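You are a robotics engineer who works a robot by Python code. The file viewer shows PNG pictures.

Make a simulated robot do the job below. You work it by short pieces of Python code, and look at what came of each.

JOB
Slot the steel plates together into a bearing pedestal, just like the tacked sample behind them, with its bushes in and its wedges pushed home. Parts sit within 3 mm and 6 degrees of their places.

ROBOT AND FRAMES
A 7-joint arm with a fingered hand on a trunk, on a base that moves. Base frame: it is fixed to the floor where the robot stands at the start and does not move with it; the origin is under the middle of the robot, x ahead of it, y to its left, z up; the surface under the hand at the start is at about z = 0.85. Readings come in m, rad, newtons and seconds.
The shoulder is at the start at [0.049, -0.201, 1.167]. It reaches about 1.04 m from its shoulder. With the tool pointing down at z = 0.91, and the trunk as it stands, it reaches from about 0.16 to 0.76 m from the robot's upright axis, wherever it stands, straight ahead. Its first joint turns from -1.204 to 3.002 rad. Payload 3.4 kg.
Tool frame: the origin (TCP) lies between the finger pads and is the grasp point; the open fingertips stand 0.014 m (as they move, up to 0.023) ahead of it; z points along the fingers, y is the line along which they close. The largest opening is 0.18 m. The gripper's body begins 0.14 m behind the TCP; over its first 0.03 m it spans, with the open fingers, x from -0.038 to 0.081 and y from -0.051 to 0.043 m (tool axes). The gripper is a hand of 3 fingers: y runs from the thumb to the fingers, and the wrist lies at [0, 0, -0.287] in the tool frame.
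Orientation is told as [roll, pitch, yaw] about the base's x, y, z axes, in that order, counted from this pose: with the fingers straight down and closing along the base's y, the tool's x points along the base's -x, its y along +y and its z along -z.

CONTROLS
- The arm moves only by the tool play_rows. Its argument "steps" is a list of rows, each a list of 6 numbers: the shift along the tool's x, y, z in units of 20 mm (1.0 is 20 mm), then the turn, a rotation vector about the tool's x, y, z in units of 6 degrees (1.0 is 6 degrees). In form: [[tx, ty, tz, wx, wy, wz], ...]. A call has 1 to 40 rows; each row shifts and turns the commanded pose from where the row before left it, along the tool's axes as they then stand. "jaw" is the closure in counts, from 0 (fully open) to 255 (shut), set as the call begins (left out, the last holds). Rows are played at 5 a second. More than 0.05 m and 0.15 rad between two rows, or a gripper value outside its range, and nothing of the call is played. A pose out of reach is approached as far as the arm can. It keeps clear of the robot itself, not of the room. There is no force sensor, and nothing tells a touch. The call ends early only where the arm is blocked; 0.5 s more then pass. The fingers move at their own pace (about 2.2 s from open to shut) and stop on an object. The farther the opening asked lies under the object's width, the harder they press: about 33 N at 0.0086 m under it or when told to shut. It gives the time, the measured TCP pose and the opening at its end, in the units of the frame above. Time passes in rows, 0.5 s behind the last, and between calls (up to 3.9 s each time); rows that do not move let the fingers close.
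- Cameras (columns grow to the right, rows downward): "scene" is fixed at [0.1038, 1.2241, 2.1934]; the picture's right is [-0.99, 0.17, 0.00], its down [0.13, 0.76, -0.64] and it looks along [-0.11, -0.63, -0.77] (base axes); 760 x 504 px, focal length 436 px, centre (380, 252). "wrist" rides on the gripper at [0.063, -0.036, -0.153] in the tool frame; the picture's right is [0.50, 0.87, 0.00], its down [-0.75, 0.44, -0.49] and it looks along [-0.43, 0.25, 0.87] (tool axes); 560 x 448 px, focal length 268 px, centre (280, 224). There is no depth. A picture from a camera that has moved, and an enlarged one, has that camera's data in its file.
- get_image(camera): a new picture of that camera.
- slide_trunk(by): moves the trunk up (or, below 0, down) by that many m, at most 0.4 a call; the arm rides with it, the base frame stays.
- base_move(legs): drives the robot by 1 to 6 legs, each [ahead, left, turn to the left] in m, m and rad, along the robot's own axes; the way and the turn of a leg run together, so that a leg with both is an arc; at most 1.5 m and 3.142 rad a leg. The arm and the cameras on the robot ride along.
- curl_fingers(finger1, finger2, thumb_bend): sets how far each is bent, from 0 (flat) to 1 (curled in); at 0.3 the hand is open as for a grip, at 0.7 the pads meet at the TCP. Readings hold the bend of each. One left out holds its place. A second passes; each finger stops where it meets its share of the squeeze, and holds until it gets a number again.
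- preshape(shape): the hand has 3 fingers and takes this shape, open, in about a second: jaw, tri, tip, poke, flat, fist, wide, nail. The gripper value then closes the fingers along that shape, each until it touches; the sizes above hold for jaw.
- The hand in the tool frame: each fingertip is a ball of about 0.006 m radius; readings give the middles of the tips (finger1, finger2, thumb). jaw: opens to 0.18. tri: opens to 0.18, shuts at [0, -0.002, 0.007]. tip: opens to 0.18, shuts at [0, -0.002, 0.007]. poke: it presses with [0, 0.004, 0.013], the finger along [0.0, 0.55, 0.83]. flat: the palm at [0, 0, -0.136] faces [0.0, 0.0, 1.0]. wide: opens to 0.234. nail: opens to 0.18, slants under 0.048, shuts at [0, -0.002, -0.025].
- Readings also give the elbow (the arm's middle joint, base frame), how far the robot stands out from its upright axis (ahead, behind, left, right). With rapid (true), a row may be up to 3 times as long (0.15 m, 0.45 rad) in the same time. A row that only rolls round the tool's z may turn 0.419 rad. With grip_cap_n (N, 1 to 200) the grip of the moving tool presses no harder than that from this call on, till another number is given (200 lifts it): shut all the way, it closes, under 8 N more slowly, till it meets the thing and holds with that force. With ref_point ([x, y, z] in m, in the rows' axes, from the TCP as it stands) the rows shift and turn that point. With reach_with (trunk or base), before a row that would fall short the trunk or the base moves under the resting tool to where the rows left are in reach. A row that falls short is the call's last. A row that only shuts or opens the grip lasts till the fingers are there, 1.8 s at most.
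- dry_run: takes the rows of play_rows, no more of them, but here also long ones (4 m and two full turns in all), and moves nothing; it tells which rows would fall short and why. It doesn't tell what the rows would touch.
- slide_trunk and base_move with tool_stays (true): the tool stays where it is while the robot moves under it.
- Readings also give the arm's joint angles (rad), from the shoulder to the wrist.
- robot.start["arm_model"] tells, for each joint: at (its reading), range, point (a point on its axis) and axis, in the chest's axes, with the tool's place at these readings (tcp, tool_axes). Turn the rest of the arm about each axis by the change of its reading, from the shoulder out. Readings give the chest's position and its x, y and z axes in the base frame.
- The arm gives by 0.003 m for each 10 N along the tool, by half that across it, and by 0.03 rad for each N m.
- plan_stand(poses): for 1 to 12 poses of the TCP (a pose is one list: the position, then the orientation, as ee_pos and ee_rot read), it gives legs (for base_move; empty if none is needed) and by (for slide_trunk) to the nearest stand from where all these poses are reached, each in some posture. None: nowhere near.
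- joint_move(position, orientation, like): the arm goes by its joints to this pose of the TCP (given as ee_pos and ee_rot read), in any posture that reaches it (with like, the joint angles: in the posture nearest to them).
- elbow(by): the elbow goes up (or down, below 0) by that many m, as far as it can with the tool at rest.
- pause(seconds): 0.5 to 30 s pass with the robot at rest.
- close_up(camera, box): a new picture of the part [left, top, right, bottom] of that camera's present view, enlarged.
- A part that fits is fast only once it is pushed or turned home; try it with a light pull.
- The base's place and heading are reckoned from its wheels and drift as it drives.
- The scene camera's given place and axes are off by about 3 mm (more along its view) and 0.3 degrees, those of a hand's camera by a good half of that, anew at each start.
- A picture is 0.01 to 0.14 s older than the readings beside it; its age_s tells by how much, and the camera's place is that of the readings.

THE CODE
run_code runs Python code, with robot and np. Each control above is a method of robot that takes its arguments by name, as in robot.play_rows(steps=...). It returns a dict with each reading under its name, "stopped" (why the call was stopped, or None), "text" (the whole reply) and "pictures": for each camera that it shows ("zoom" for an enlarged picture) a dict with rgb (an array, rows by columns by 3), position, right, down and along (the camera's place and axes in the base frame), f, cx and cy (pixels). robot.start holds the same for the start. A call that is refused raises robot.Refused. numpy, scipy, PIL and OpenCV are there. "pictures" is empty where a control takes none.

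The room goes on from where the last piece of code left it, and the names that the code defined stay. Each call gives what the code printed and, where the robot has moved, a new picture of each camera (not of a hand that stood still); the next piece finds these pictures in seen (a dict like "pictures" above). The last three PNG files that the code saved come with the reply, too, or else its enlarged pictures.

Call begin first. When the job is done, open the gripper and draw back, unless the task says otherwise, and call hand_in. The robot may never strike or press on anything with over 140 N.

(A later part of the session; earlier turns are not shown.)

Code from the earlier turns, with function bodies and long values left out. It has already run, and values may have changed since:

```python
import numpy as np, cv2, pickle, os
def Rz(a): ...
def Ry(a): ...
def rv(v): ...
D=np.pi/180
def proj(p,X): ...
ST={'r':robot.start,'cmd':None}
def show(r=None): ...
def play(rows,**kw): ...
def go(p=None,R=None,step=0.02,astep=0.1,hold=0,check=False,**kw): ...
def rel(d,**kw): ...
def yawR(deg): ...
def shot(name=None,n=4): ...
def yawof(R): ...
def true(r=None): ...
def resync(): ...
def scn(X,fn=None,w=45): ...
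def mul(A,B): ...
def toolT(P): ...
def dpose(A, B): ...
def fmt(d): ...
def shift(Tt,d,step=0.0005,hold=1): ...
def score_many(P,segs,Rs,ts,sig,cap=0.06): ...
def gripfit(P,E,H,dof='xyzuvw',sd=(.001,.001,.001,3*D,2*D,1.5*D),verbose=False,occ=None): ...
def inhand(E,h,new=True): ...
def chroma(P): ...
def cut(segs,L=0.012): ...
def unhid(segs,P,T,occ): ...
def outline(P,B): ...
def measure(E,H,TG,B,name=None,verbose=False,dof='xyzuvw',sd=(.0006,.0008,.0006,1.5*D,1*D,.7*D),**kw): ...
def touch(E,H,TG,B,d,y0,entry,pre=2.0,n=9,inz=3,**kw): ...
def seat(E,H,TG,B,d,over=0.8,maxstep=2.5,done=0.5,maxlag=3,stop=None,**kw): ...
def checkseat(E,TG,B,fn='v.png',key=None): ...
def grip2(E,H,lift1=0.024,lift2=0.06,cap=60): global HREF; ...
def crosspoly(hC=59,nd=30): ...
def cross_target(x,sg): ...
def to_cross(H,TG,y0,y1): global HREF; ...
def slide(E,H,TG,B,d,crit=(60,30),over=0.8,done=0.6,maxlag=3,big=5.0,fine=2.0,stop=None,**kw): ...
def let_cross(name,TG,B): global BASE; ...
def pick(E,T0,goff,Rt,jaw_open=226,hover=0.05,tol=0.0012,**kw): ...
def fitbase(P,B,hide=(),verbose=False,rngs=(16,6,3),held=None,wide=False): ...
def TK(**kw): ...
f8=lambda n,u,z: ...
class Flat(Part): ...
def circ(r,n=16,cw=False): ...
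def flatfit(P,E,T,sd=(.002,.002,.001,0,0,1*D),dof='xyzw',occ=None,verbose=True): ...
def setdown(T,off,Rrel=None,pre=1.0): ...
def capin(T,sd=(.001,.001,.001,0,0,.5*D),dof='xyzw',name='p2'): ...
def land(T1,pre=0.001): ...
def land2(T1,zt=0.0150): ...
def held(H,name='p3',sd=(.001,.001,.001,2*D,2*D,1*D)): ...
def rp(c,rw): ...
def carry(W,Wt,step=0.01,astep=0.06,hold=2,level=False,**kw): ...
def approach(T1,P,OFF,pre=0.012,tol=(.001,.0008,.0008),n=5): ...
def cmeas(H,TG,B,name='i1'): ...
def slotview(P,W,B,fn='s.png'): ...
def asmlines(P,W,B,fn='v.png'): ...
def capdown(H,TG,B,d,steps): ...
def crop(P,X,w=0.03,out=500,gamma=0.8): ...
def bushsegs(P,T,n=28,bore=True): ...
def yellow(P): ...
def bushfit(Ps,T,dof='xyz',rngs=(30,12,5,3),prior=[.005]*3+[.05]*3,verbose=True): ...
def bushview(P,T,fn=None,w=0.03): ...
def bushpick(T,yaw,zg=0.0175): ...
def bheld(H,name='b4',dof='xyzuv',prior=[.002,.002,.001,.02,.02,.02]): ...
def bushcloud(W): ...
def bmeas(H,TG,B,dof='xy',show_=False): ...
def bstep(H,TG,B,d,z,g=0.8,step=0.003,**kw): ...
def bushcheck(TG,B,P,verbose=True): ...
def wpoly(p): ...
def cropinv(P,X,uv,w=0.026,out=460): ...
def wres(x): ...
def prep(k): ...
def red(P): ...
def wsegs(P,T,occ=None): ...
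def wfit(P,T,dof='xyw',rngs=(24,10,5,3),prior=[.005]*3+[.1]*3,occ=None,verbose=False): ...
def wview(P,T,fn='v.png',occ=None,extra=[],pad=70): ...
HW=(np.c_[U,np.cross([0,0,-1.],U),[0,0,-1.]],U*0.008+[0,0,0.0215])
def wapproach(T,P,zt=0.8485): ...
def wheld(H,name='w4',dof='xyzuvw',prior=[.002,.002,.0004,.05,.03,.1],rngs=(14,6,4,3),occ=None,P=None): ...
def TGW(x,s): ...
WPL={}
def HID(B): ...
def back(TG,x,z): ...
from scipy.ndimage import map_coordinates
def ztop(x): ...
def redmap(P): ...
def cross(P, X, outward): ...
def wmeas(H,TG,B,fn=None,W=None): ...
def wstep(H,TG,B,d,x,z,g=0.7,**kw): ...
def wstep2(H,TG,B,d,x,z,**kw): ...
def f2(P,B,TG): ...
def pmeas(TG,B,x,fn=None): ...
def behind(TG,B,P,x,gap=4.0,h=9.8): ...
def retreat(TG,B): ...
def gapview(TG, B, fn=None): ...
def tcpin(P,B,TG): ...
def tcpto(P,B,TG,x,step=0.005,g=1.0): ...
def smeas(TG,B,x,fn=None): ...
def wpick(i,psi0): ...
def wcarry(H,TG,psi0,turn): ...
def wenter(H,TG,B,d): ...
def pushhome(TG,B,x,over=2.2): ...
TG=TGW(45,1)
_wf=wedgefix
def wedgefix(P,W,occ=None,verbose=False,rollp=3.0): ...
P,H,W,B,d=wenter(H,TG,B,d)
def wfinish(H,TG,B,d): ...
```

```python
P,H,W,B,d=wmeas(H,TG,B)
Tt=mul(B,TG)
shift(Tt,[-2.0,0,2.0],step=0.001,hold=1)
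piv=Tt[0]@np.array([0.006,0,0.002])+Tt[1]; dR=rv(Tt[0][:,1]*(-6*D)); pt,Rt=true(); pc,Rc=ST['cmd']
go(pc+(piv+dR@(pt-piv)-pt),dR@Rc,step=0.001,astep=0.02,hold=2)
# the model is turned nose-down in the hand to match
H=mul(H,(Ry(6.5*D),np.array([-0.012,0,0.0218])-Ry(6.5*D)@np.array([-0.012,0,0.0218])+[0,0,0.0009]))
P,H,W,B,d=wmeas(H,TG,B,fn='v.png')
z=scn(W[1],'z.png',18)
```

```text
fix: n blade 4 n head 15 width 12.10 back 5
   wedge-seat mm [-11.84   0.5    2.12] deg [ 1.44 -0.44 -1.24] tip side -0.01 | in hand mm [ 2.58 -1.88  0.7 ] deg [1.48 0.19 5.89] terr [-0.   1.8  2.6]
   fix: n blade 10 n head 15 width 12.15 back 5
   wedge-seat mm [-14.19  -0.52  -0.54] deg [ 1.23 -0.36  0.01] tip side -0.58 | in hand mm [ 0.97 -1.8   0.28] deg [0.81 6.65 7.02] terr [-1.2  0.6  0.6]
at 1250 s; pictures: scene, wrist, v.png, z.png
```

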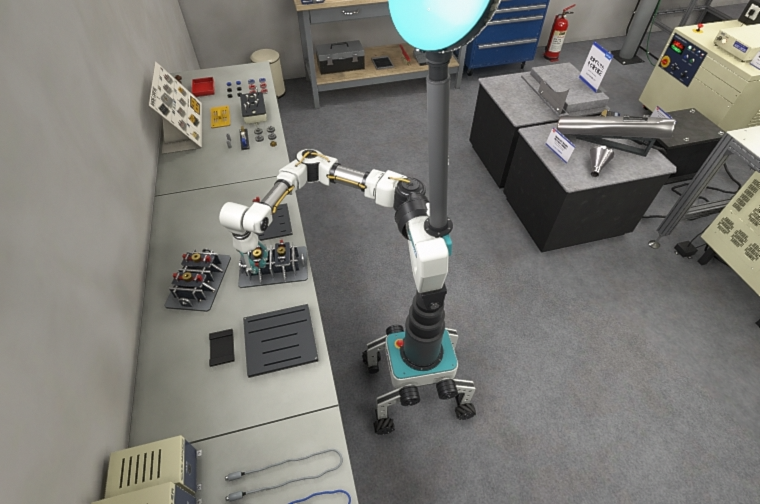

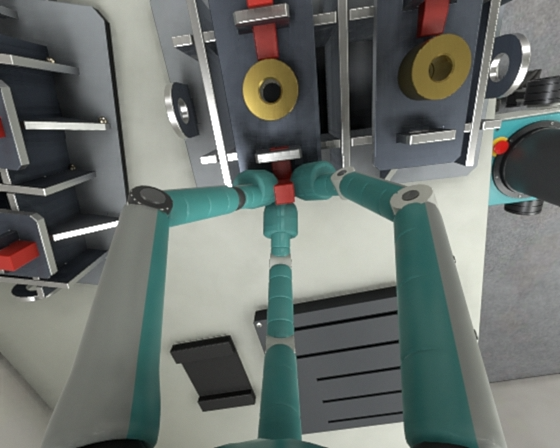

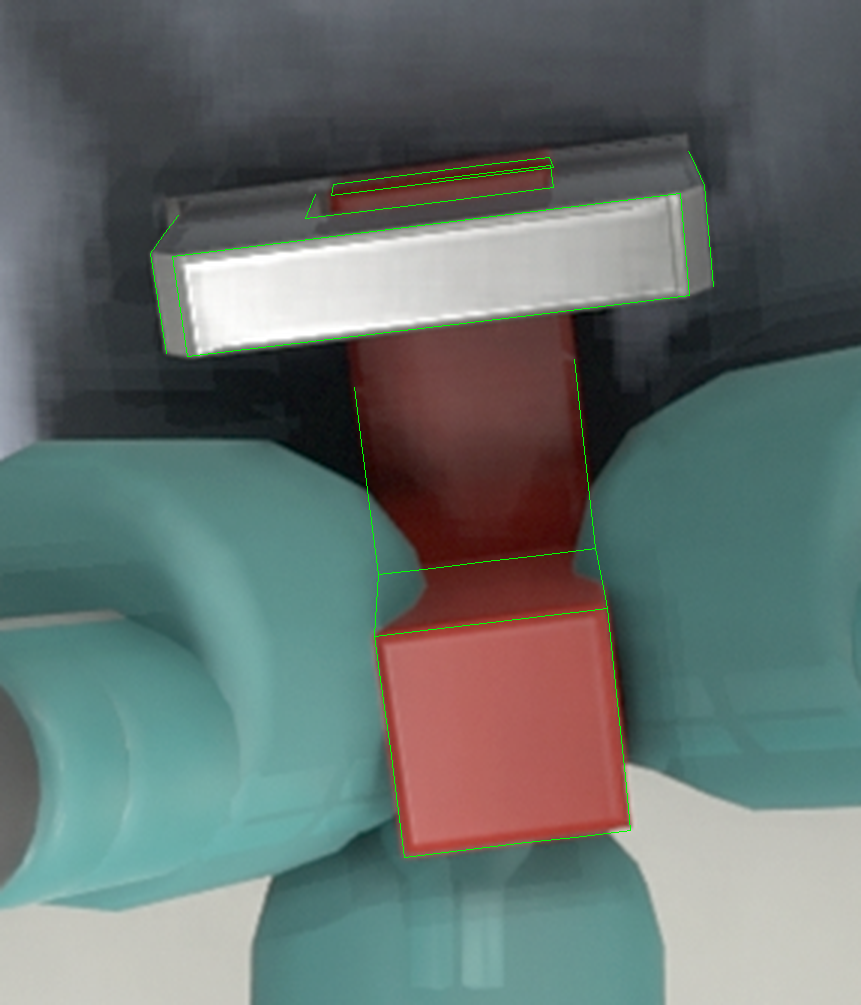

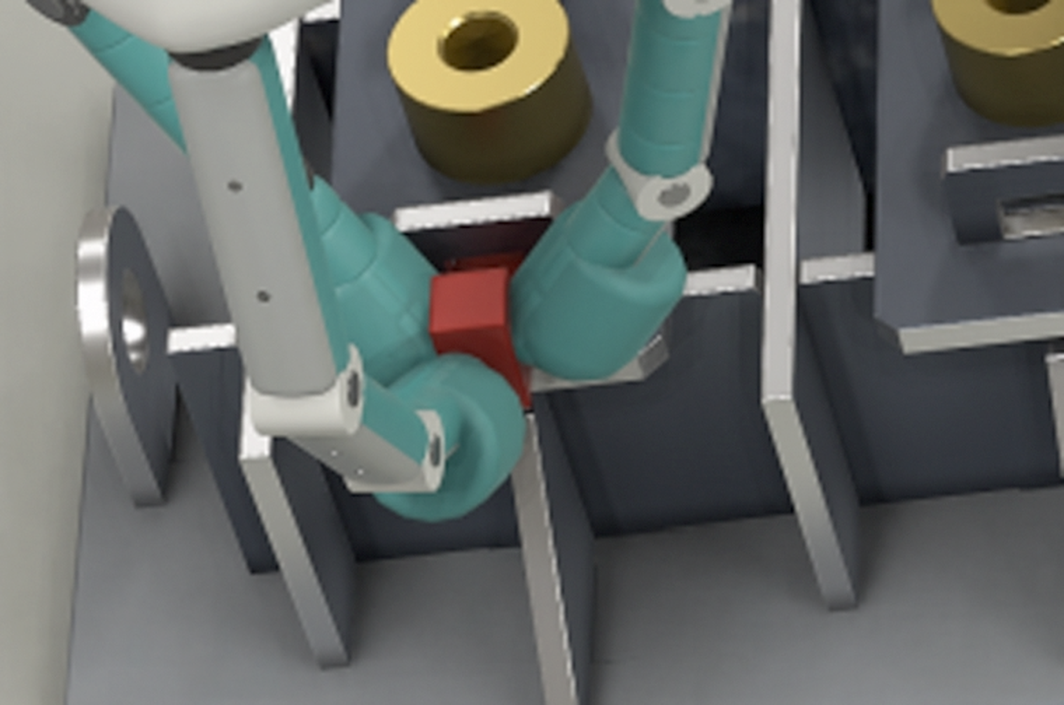

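```python
shift(Tt,[0,0.3,1.6],step=0.001,hold=1)
shift(Tt,[2.5,0,0],step=0.001,hold=2)
P,H,W,B,d=wmeas(H,TG,B)
shift(Tt,[-9.5-d[0][0],-d[0][1]*.5,0],step=0.001,hold=2)
P,H,W,B,d=wmeas(H,TG,B,fn='v.png')
z=scn(W[1],'z.png',18)
```

```text
fix: n blade 6 n head 15 width 12.02 back 5
   wedge-seat mm [-11.51  -0.1    2.46] deg [ 1.96 -0.16 -1.67] tip side -0.78 | in hand mm [ 1.81 -1.67  0.18] deg [1.44 6.71 5.31] terr [-0.5  0.9  2. ]
   fix: n blade 2 n head 15 width 12.04 back 5
   wedge-seat mm [-11.     0.39   2.67] deg [ 3.07 -0.13 -2.28] tip side -0.57 | in hand mm [ 1.34 -1.74  0.24] deg [2.5  6.77 4.58] terr [-0.5  1.8  2.1]
at 1255 s; pictures: scene, wrist, v.png, z.png
```

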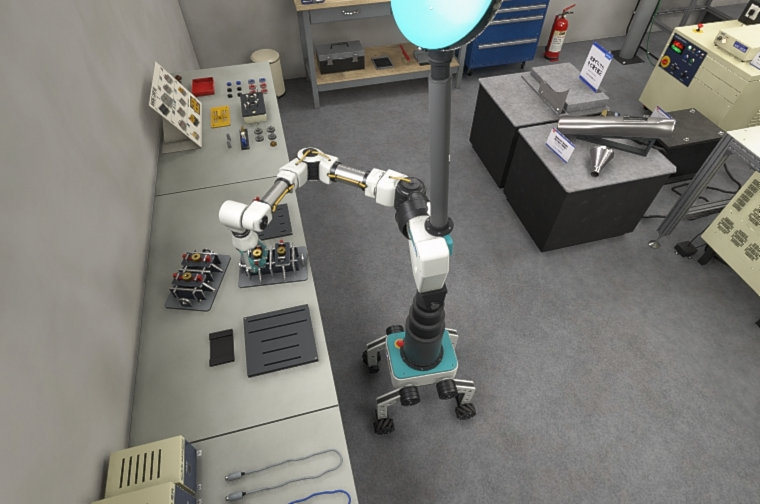

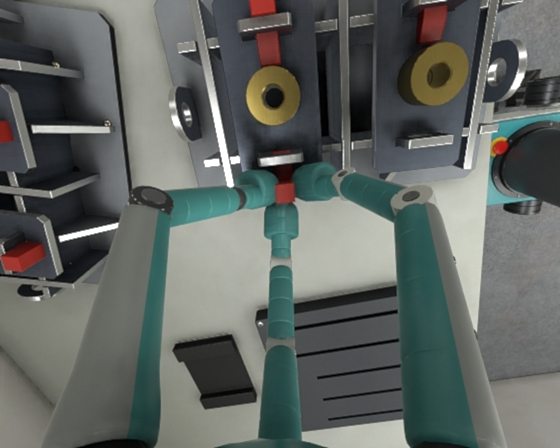

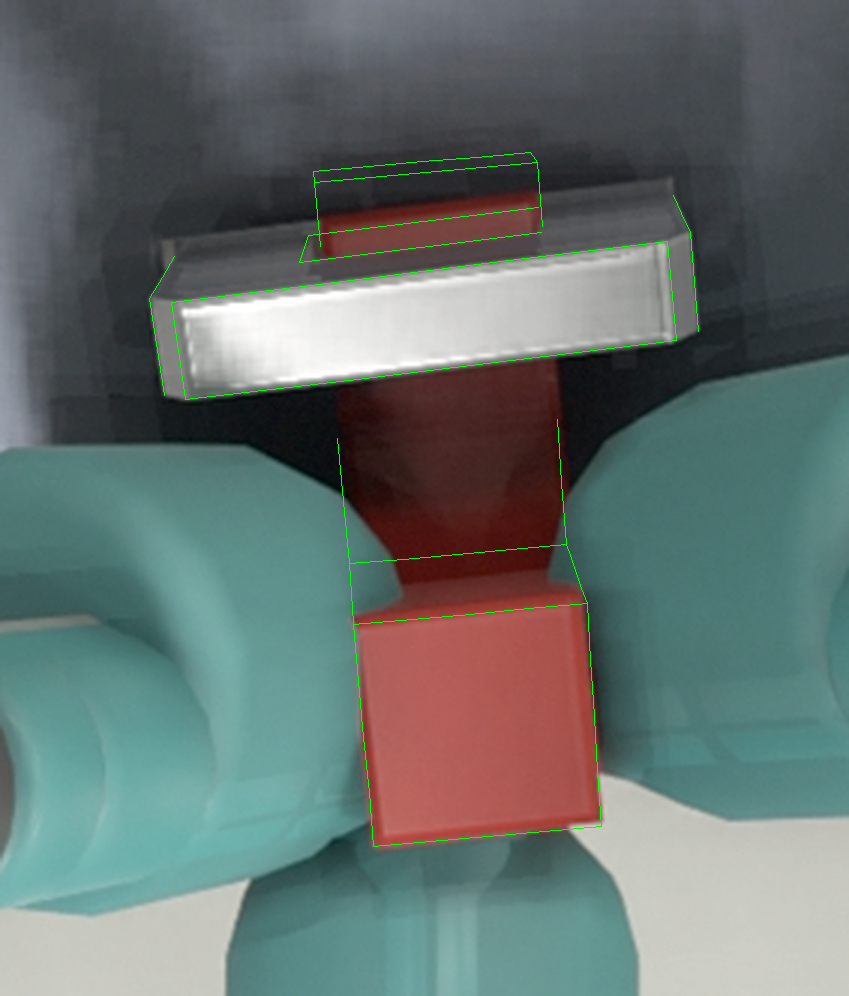

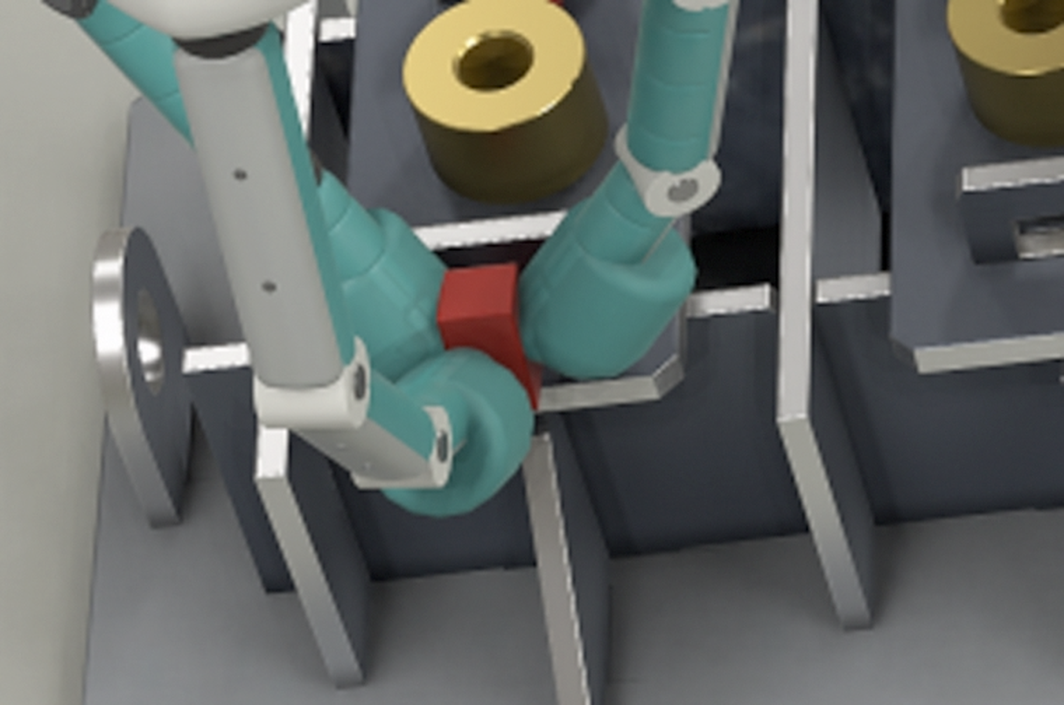

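```python
shift(Tt,[-3.4,0,-3.6],step=0.0008,hold=2)
P,H,W,B,d=wmeas(H,TG,B,fn='v.png',W=mul(B,back(TG,14,0.8)))
z=scn(W[1],'z.png',18)
```

```text
fix: n blade 10 n head 15 width 12.13 back 5
   wedge-seat mm [-14.13  -0.39  -0.41] deg [ 0.64 -0.03 -0.71] tip side -0.67 | in hand mm [ 0.37 -2.53  0.82] deg [0.15 6.87 6.31] terr [0.4 1.4 3.4]
at 1257 s; pictures: scene, wrist, v.png, z.png
```

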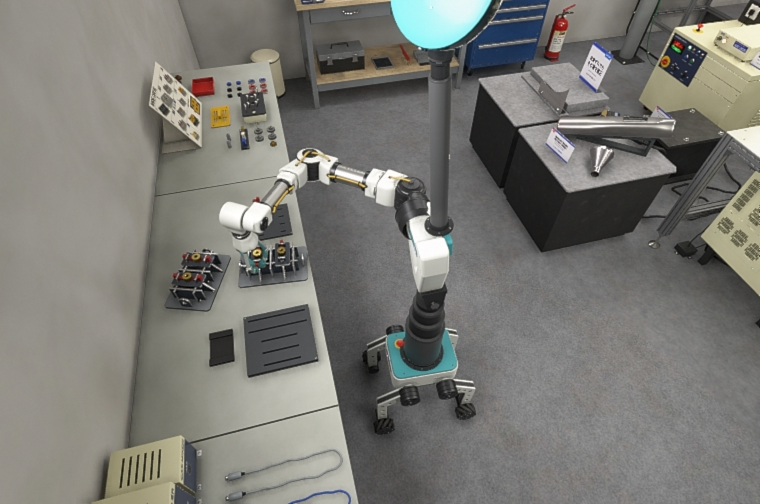

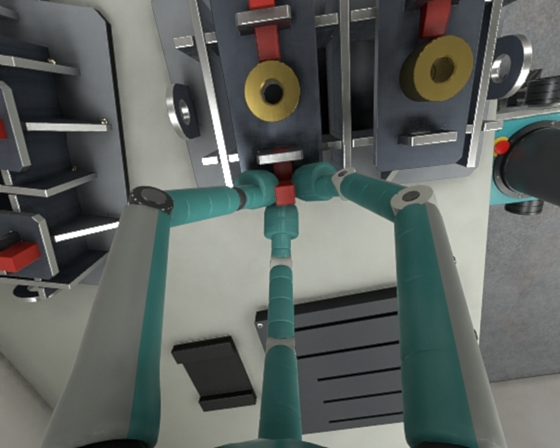

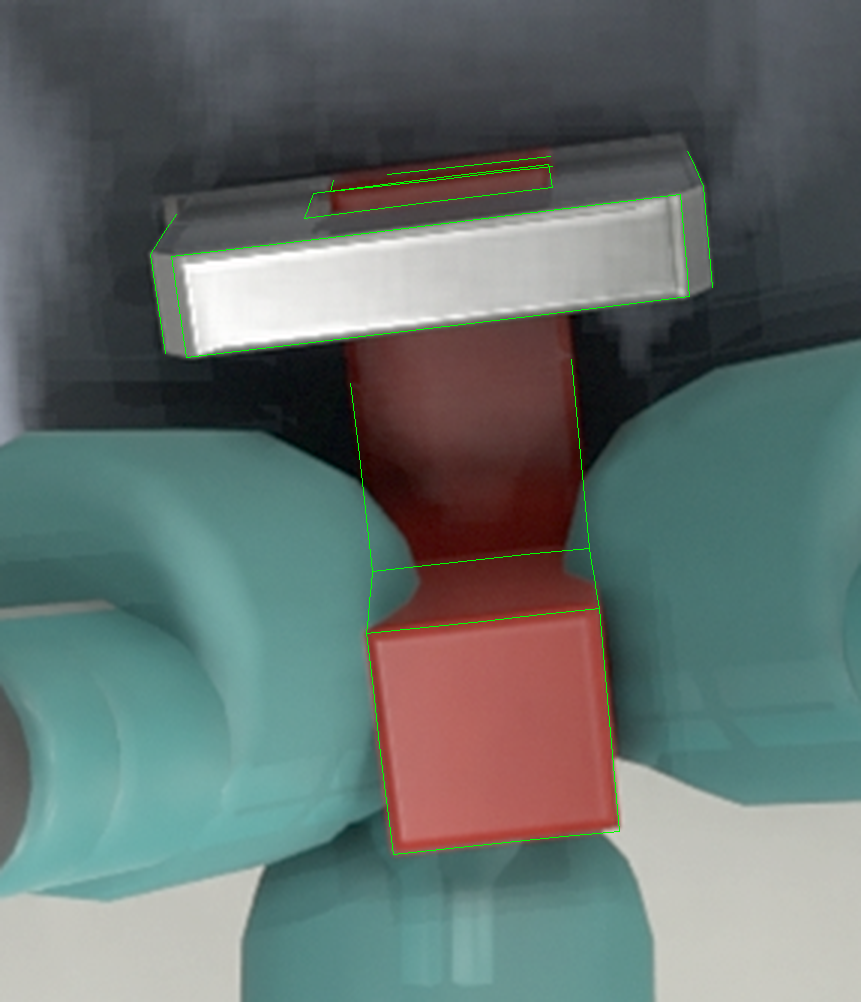

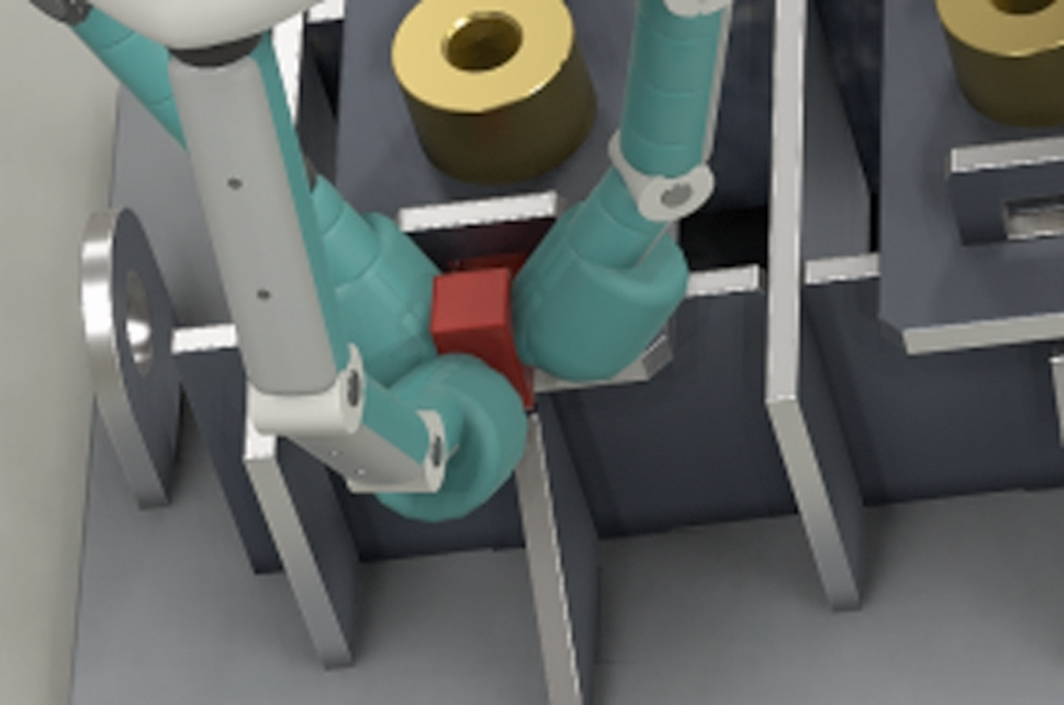

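```python
shift(Tt,[2.5,0.3,0],step=0.0008,hold=2)
P,H,W,B,d=wmeas(H,TG,B,fn='a.png')
shift(Tt,[2.0,0,0],step=0.0008,hold=2)
P,H,W,B,d=wmeas(H,TG,B,fn='v.png')
z=scn(W[1],'z.png',18)
```

```text
fix: n blade 9 n head 15 width 12.11 back 5
   wedge-seat mm [-13.97  -0.25  -0.28] deg [ 0.72  0.06 -1.03] tip side -0.64 | in hand mm [-0.02 -2.86  0.87] deg [0.2  6.88 5.92] terr [-1.5  1.4  2.1]
   fix: n blade 7 n head 15 width 12.12 back 5
   wedge-seat mm [-13.91  -0.35  -0.34] deg [ 0.94  0.13 -0.97] tip side -0.73 | in hand mm [-0.32 -2.82  0.91] deg [0.33 6.89 5.9 ] terr [-1.6  2.9  2.1]
at 1261 s; pictures: scene, wrist, a.png, v.png, z.png
```

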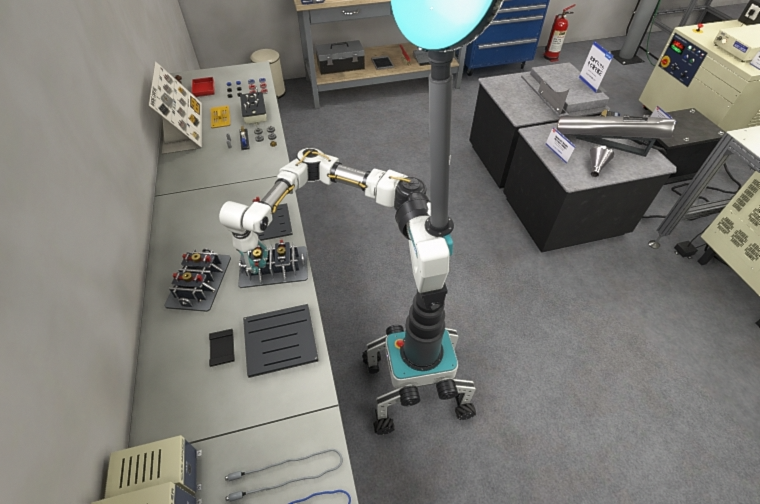

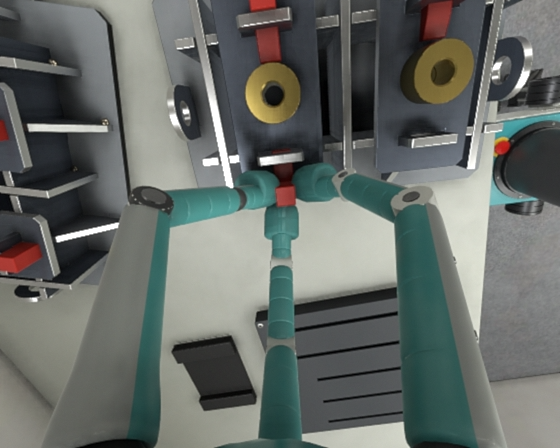

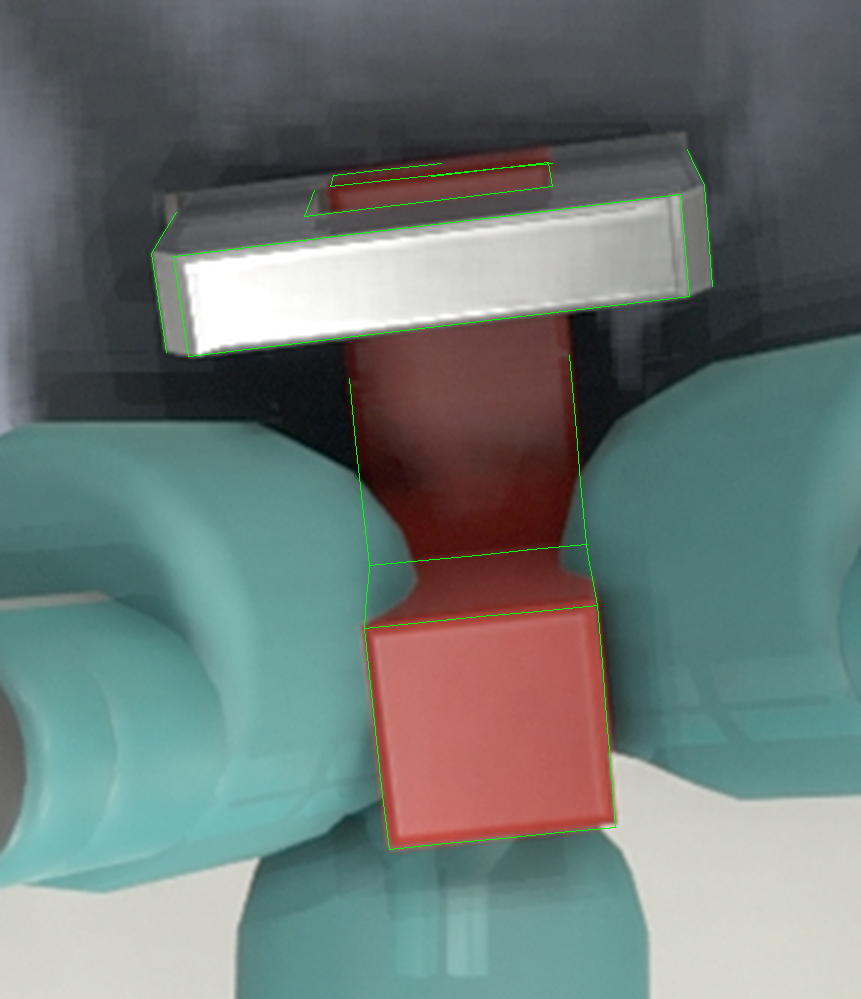

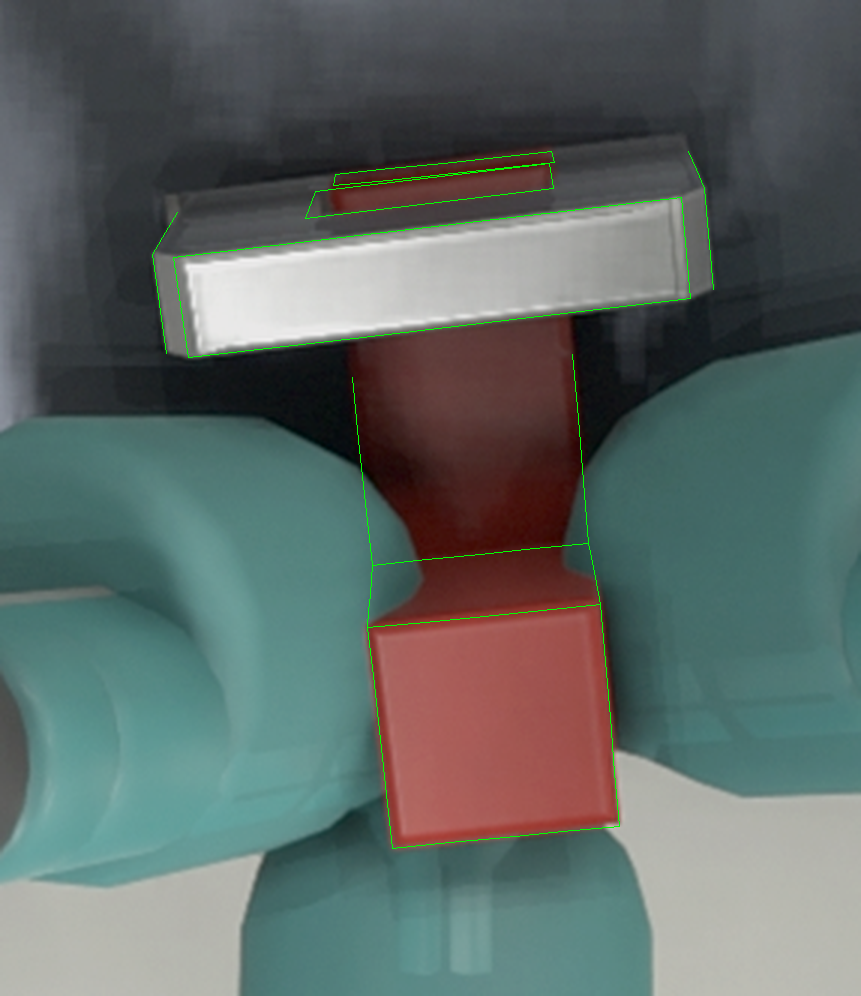

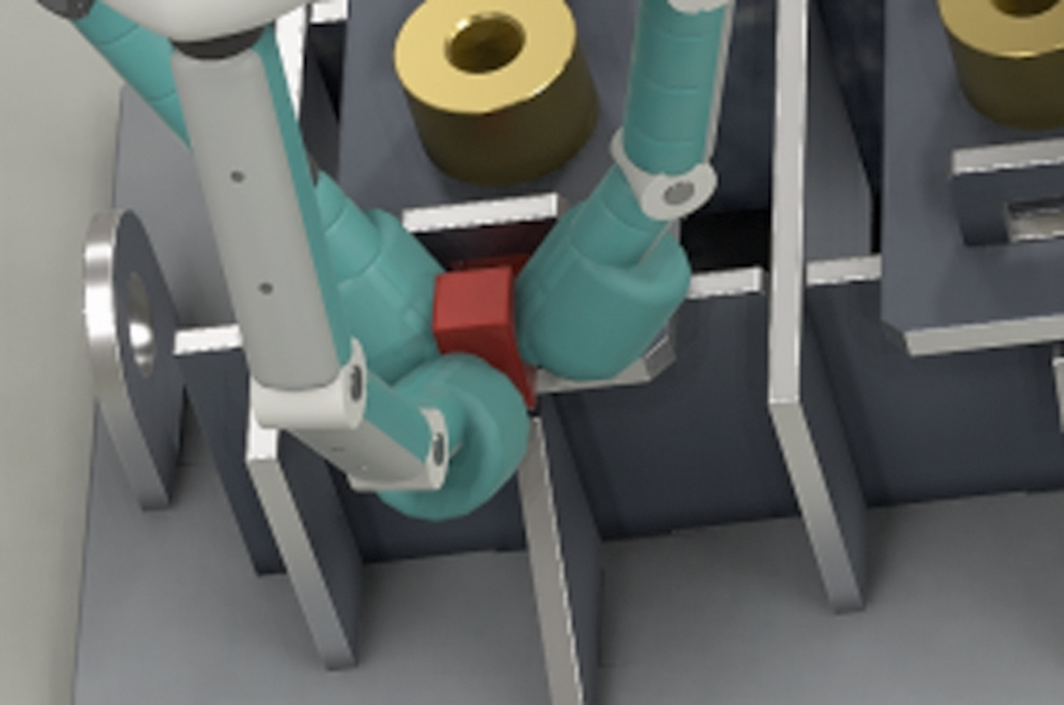

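```python
shift(Tt,[-3.2,0,0.6],step=0.0008,hold=2)
P,H,W,B,d=wmeas(H,TG,B)
r=play([[0]*6]*3,jaw=255,grip_cap_n=3)
P,H,W,B,d=wmeas(H,TG,B)
r=play([[0]*6]*4,jaw=215)
P,H,W,B,d=wmeas(H,TG,B,fn='v.png',W=mul(B,back(TG,14,0.8)))
z=scn(W[1],'z.png',18)
```

```text
fix: n blade 8 n head 15 width 12.11 back 5
   wedge-seat mm [-13.62  -0.25   0.17] deg [ 0.73 -0.01 -1.08] tip side -0.66 | in hand mm [ 0.35 -2.79  0.83] deg [0.24 6.88 5.89] terr [-1.6  0.2  1.9]
   fix: n blade 9 n head 15 width 12.16 back 5
   wedge-seat mm [-13.67  -0.39   0.13] deg [ 0.45 -0.05 -0.8 ] tip side -0.68 | in hand mm [-0.08 -3.28  0.88] deg [-0.05  6.86  6.2 ] terr [-1.3 -0.2  1.9]
Traceback (most recent call last):
  File "code147", line 36, in wmeas
    W=wedgefix(P,W,occ,verbose=True); H=mul(inv(TT),W); d=dpose(W,Tt)
  File "code165", line 5, in wedgefix
    return _wf(P,mul(W,(np.eye(3),np.array([dx/1000,0,0]))),occ,verbose,rollp)
  File "code147", line 27, in wedgefix
    p=least_squares(f,[0,0,0],loss='soft_l1').x
      ~~~~~~~~~~~~~^^^^^^^^^^^^^^^^^^^^^^^^^^
  File "code147", line 26, in <lambda>
    f=lambda p:np.r_[(p[0]+p[1]*D*A[:,0]-p[2]*D*A[:,1]-A[:,2])/0.06,p[2]/rollp,p[1]/5]
                                  ~^^^^^
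IndexError: too many indices for array: array is 1-dimensional, but 2 were indexed
at 1266 s; pictures: scene, wrist, 10963_zoom.png, 10964_zoom.png, 10965_zoom.png
```

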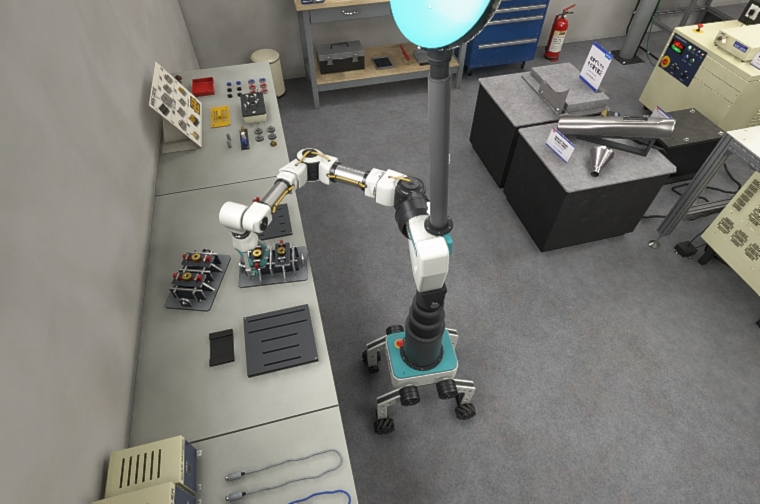

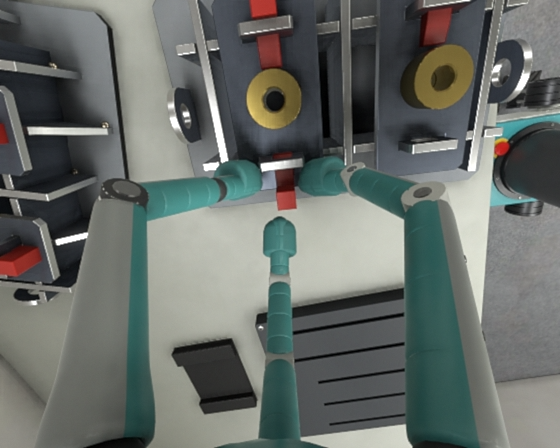

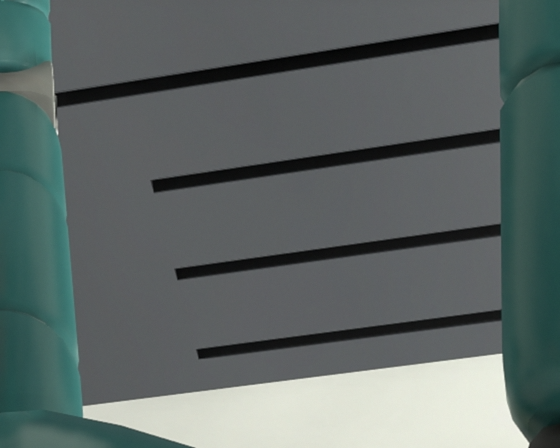

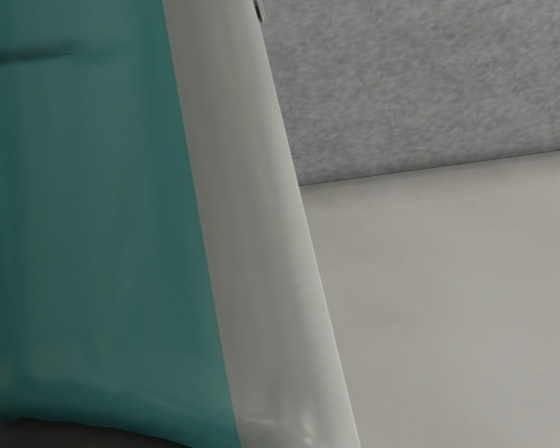

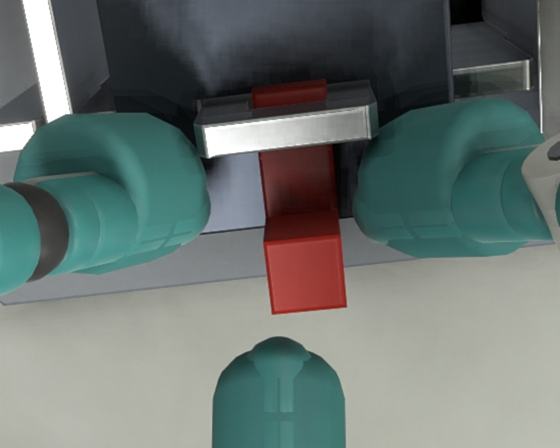

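```python
import inspect
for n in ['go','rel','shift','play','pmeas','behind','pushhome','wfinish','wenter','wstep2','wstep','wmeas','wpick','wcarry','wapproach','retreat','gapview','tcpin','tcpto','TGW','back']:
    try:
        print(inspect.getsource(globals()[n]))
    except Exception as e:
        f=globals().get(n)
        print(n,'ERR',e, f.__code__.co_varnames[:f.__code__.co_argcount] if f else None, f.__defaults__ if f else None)
P=shot()
print(type(P))
```

```text
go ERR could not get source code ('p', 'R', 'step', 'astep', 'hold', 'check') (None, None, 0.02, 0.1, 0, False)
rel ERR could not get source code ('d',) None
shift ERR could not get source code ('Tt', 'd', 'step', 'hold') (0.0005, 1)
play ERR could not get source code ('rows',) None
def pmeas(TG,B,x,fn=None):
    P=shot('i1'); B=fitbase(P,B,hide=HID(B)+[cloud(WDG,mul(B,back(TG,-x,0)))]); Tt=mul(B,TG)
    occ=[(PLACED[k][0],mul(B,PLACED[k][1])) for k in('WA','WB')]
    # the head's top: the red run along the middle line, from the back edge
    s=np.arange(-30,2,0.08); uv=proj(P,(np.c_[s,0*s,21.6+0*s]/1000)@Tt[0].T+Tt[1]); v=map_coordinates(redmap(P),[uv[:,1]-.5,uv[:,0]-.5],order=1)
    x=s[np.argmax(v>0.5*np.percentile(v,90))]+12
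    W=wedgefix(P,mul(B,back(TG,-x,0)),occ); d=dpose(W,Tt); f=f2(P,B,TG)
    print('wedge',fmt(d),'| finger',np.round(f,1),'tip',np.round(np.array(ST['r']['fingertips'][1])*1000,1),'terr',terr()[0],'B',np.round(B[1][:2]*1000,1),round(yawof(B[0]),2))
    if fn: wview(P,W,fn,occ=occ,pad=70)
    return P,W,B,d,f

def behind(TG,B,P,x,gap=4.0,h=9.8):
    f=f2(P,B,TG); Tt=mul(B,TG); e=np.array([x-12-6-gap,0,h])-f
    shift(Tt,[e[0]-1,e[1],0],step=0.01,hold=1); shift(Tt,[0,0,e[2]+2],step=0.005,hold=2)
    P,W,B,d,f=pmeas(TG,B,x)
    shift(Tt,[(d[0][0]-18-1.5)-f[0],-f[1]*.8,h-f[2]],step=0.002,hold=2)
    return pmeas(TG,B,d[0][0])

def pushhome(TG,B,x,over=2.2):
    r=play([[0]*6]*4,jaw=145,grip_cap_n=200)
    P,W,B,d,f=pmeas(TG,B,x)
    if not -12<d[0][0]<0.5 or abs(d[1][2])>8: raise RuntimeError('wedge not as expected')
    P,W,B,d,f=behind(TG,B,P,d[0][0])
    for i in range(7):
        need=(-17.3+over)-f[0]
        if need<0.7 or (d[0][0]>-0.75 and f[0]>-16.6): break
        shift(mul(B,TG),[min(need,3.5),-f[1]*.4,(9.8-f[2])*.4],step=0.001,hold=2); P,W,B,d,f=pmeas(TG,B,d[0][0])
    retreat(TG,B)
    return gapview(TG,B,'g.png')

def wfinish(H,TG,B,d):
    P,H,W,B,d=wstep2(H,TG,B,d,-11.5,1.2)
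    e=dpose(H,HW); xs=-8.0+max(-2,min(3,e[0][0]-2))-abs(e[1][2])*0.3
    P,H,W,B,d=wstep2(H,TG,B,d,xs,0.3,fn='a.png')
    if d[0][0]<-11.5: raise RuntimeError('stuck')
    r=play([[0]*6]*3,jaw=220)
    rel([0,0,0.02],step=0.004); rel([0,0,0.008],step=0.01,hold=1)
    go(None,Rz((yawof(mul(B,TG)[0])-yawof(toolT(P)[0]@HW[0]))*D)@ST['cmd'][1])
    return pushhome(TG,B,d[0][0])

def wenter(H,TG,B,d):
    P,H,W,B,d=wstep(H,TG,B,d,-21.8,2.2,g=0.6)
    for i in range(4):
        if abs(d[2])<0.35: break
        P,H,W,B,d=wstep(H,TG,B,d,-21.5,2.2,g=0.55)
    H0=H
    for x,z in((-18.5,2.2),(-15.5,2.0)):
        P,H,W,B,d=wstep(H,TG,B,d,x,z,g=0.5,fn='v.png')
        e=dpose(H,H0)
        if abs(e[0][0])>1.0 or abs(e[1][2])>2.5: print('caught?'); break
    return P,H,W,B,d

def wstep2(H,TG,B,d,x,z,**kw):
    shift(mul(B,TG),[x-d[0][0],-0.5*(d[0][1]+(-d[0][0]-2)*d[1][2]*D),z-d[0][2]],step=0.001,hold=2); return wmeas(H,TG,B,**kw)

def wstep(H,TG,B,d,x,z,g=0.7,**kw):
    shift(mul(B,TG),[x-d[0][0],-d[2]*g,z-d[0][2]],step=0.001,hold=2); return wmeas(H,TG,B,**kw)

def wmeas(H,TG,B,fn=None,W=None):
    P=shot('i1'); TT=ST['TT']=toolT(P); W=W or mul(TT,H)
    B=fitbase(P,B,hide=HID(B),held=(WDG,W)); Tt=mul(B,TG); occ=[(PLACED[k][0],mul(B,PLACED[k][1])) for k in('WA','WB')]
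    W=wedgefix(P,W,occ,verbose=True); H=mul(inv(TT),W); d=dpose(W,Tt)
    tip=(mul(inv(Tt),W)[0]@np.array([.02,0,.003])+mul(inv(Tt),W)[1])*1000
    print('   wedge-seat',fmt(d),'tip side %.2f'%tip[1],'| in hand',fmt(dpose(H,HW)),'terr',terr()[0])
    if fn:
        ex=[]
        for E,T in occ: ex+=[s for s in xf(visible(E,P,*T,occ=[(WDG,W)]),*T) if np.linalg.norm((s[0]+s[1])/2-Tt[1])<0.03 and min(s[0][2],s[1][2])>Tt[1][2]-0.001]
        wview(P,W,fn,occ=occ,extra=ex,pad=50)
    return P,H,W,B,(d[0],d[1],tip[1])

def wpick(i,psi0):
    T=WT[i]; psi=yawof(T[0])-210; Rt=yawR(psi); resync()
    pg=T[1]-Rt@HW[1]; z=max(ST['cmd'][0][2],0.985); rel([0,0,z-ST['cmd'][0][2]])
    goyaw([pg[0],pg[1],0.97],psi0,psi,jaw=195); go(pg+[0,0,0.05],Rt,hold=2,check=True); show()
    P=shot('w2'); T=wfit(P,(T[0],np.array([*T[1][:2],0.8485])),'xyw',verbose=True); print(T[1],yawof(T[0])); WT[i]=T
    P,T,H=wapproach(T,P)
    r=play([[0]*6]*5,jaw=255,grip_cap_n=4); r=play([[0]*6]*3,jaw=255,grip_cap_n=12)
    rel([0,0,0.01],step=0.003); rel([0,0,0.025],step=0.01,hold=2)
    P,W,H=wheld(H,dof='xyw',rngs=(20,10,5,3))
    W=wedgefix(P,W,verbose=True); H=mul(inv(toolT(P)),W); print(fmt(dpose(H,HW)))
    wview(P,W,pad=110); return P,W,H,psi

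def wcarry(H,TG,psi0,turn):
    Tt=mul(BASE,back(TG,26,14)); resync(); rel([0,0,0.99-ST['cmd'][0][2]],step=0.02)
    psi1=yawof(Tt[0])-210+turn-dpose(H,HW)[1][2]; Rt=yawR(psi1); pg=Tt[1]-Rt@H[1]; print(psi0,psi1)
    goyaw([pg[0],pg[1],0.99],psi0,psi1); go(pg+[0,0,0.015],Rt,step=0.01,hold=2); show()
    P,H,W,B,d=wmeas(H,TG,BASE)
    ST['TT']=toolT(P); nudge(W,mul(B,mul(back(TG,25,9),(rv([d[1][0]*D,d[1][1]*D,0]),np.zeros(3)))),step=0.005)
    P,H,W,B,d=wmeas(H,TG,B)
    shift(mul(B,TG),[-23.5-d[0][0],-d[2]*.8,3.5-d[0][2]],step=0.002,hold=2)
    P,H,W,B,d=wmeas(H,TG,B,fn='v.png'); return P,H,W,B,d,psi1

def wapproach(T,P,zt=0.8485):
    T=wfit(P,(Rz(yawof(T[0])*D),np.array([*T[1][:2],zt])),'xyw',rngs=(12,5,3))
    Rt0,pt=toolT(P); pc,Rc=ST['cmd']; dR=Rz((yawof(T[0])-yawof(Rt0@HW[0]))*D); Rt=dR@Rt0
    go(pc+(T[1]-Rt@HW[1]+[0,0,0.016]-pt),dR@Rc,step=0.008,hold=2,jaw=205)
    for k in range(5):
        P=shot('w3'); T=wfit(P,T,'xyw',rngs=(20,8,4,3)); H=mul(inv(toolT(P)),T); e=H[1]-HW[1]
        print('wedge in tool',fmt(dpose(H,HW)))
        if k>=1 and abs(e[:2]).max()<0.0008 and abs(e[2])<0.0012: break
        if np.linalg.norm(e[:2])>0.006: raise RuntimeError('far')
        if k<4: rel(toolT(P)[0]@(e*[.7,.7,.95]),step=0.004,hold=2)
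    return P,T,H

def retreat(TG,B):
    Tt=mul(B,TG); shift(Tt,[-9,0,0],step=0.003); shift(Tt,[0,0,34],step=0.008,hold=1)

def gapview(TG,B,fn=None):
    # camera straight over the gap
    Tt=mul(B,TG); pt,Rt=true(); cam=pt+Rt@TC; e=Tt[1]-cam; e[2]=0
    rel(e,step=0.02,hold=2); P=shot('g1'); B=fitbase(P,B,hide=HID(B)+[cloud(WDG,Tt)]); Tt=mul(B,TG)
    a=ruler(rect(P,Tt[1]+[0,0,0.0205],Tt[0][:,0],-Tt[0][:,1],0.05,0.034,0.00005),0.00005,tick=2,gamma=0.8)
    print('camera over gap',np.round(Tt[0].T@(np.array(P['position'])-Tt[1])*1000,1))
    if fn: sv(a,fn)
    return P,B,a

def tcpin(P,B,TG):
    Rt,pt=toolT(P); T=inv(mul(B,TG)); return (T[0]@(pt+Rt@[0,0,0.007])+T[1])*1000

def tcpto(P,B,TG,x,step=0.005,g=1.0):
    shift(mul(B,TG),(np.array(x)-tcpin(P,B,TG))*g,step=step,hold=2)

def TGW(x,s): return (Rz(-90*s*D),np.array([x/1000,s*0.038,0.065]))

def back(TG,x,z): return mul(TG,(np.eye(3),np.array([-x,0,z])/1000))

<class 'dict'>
at 1266 s; pictures: 10982_zoom.png, 10983_zoom.png, 10984_zoom.png
```

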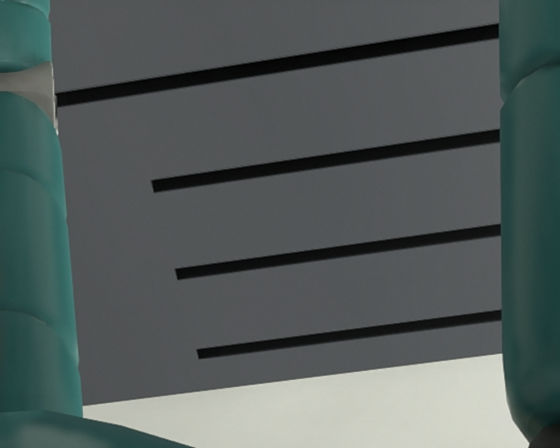

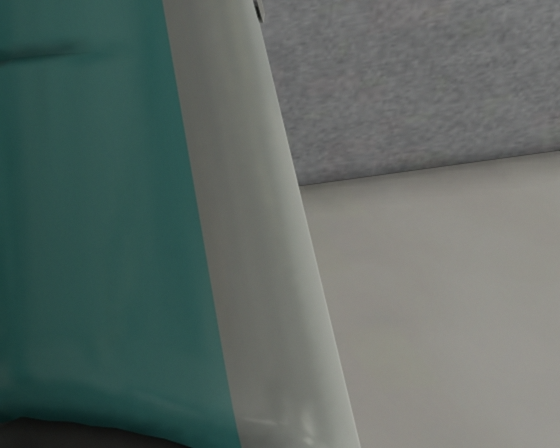

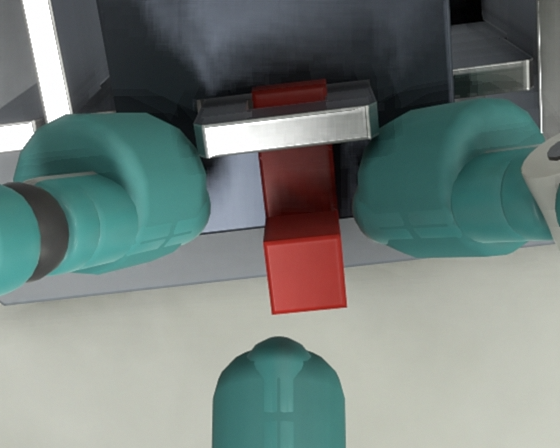

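```python
TG=TGW(45,1)
P,W,B,d,f=pmeas(TG,B,-14,fn='v.png')
print(tcpin(P,B,TG)); show()
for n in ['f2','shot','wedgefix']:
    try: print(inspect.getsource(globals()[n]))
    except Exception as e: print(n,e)
print(ST['r']['fingertips'])
```

```text
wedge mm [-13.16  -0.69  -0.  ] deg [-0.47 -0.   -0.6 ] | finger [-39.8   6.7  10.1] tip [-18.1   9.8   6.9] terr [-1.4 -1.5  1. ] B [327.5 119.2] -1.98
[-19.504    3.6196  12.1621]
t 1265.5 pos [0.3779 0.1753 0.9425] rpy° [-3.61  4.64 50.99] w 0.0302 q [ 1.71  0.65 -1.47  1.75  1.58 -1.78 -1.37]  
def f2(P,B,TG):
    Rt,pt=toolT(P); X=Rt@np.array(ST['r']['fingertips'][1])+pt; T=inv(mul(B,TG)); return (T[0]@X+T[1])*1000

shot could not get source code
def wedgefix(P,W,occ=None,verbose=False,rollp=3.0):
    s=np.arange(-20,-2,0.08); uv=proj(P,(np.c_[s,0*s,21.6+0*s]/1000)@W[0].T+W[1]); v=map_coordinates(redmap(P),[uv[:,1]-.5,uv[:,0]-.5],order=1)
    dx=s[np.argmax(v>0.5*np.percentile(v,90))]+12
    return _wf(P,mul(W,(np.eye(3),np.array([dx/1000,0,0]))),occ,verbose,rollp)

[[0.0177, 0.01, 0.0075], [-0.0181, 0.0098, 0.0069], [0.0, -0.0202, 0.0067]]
at 1266 s; pictures: v.png
```

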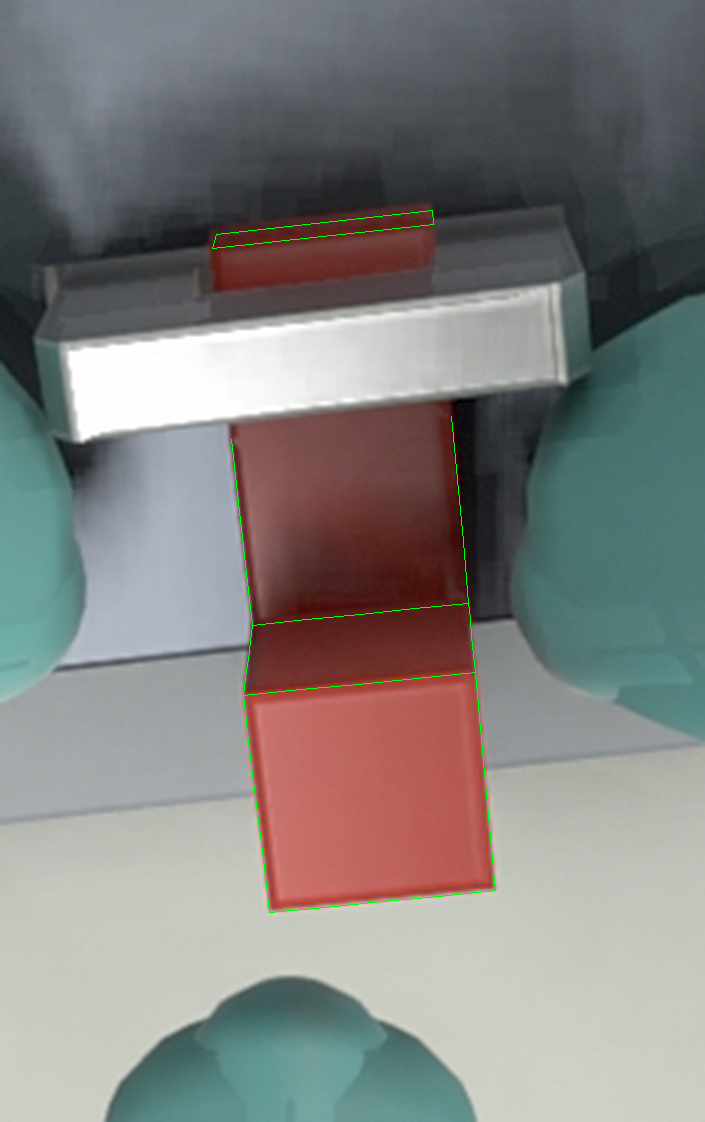

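```python
resync()
rel([0,0,0.02],step=0.004); rel([0,0,0.010],step=0.01,hold=1)
show()
go(None,yawR(yawof(mul(B,TG)[0])-210),hold=1); show()
P,W,B,d,f=pmeas(TG,B,-13,fn='v.png')
print(tcpin(P,B,TG))
```

```text
t 1267.9 pos [0.378  0.1755 0.9723] rpy° [-3.67  4.76 50.88] w 0.0302 q [ 1.78  0.65 -1.49  1.74  1.64 -1.8  -1.37]  
t 1268.9 pos [0.3779 0.1754 0.9723] rpy° [-0.17 -0.11 57.75] w 0.0302 q [ 1.76  0.7  -1.44  1.75  1.66 -1.74 -1.52]  
wedge mm [-13.29  -0.79  -0.  ] deg [-0.53 -0.   -0.52] | finger [-41.    3.5  42.1] tip [-18.1   9.8   6.9] terr [ 0.   0.1 -0.2] B [328.3 119.7] -1.87
[-20.3957   2.7469  42.0607]
at 1269 s; pictures: scene, wrist, v.png
```

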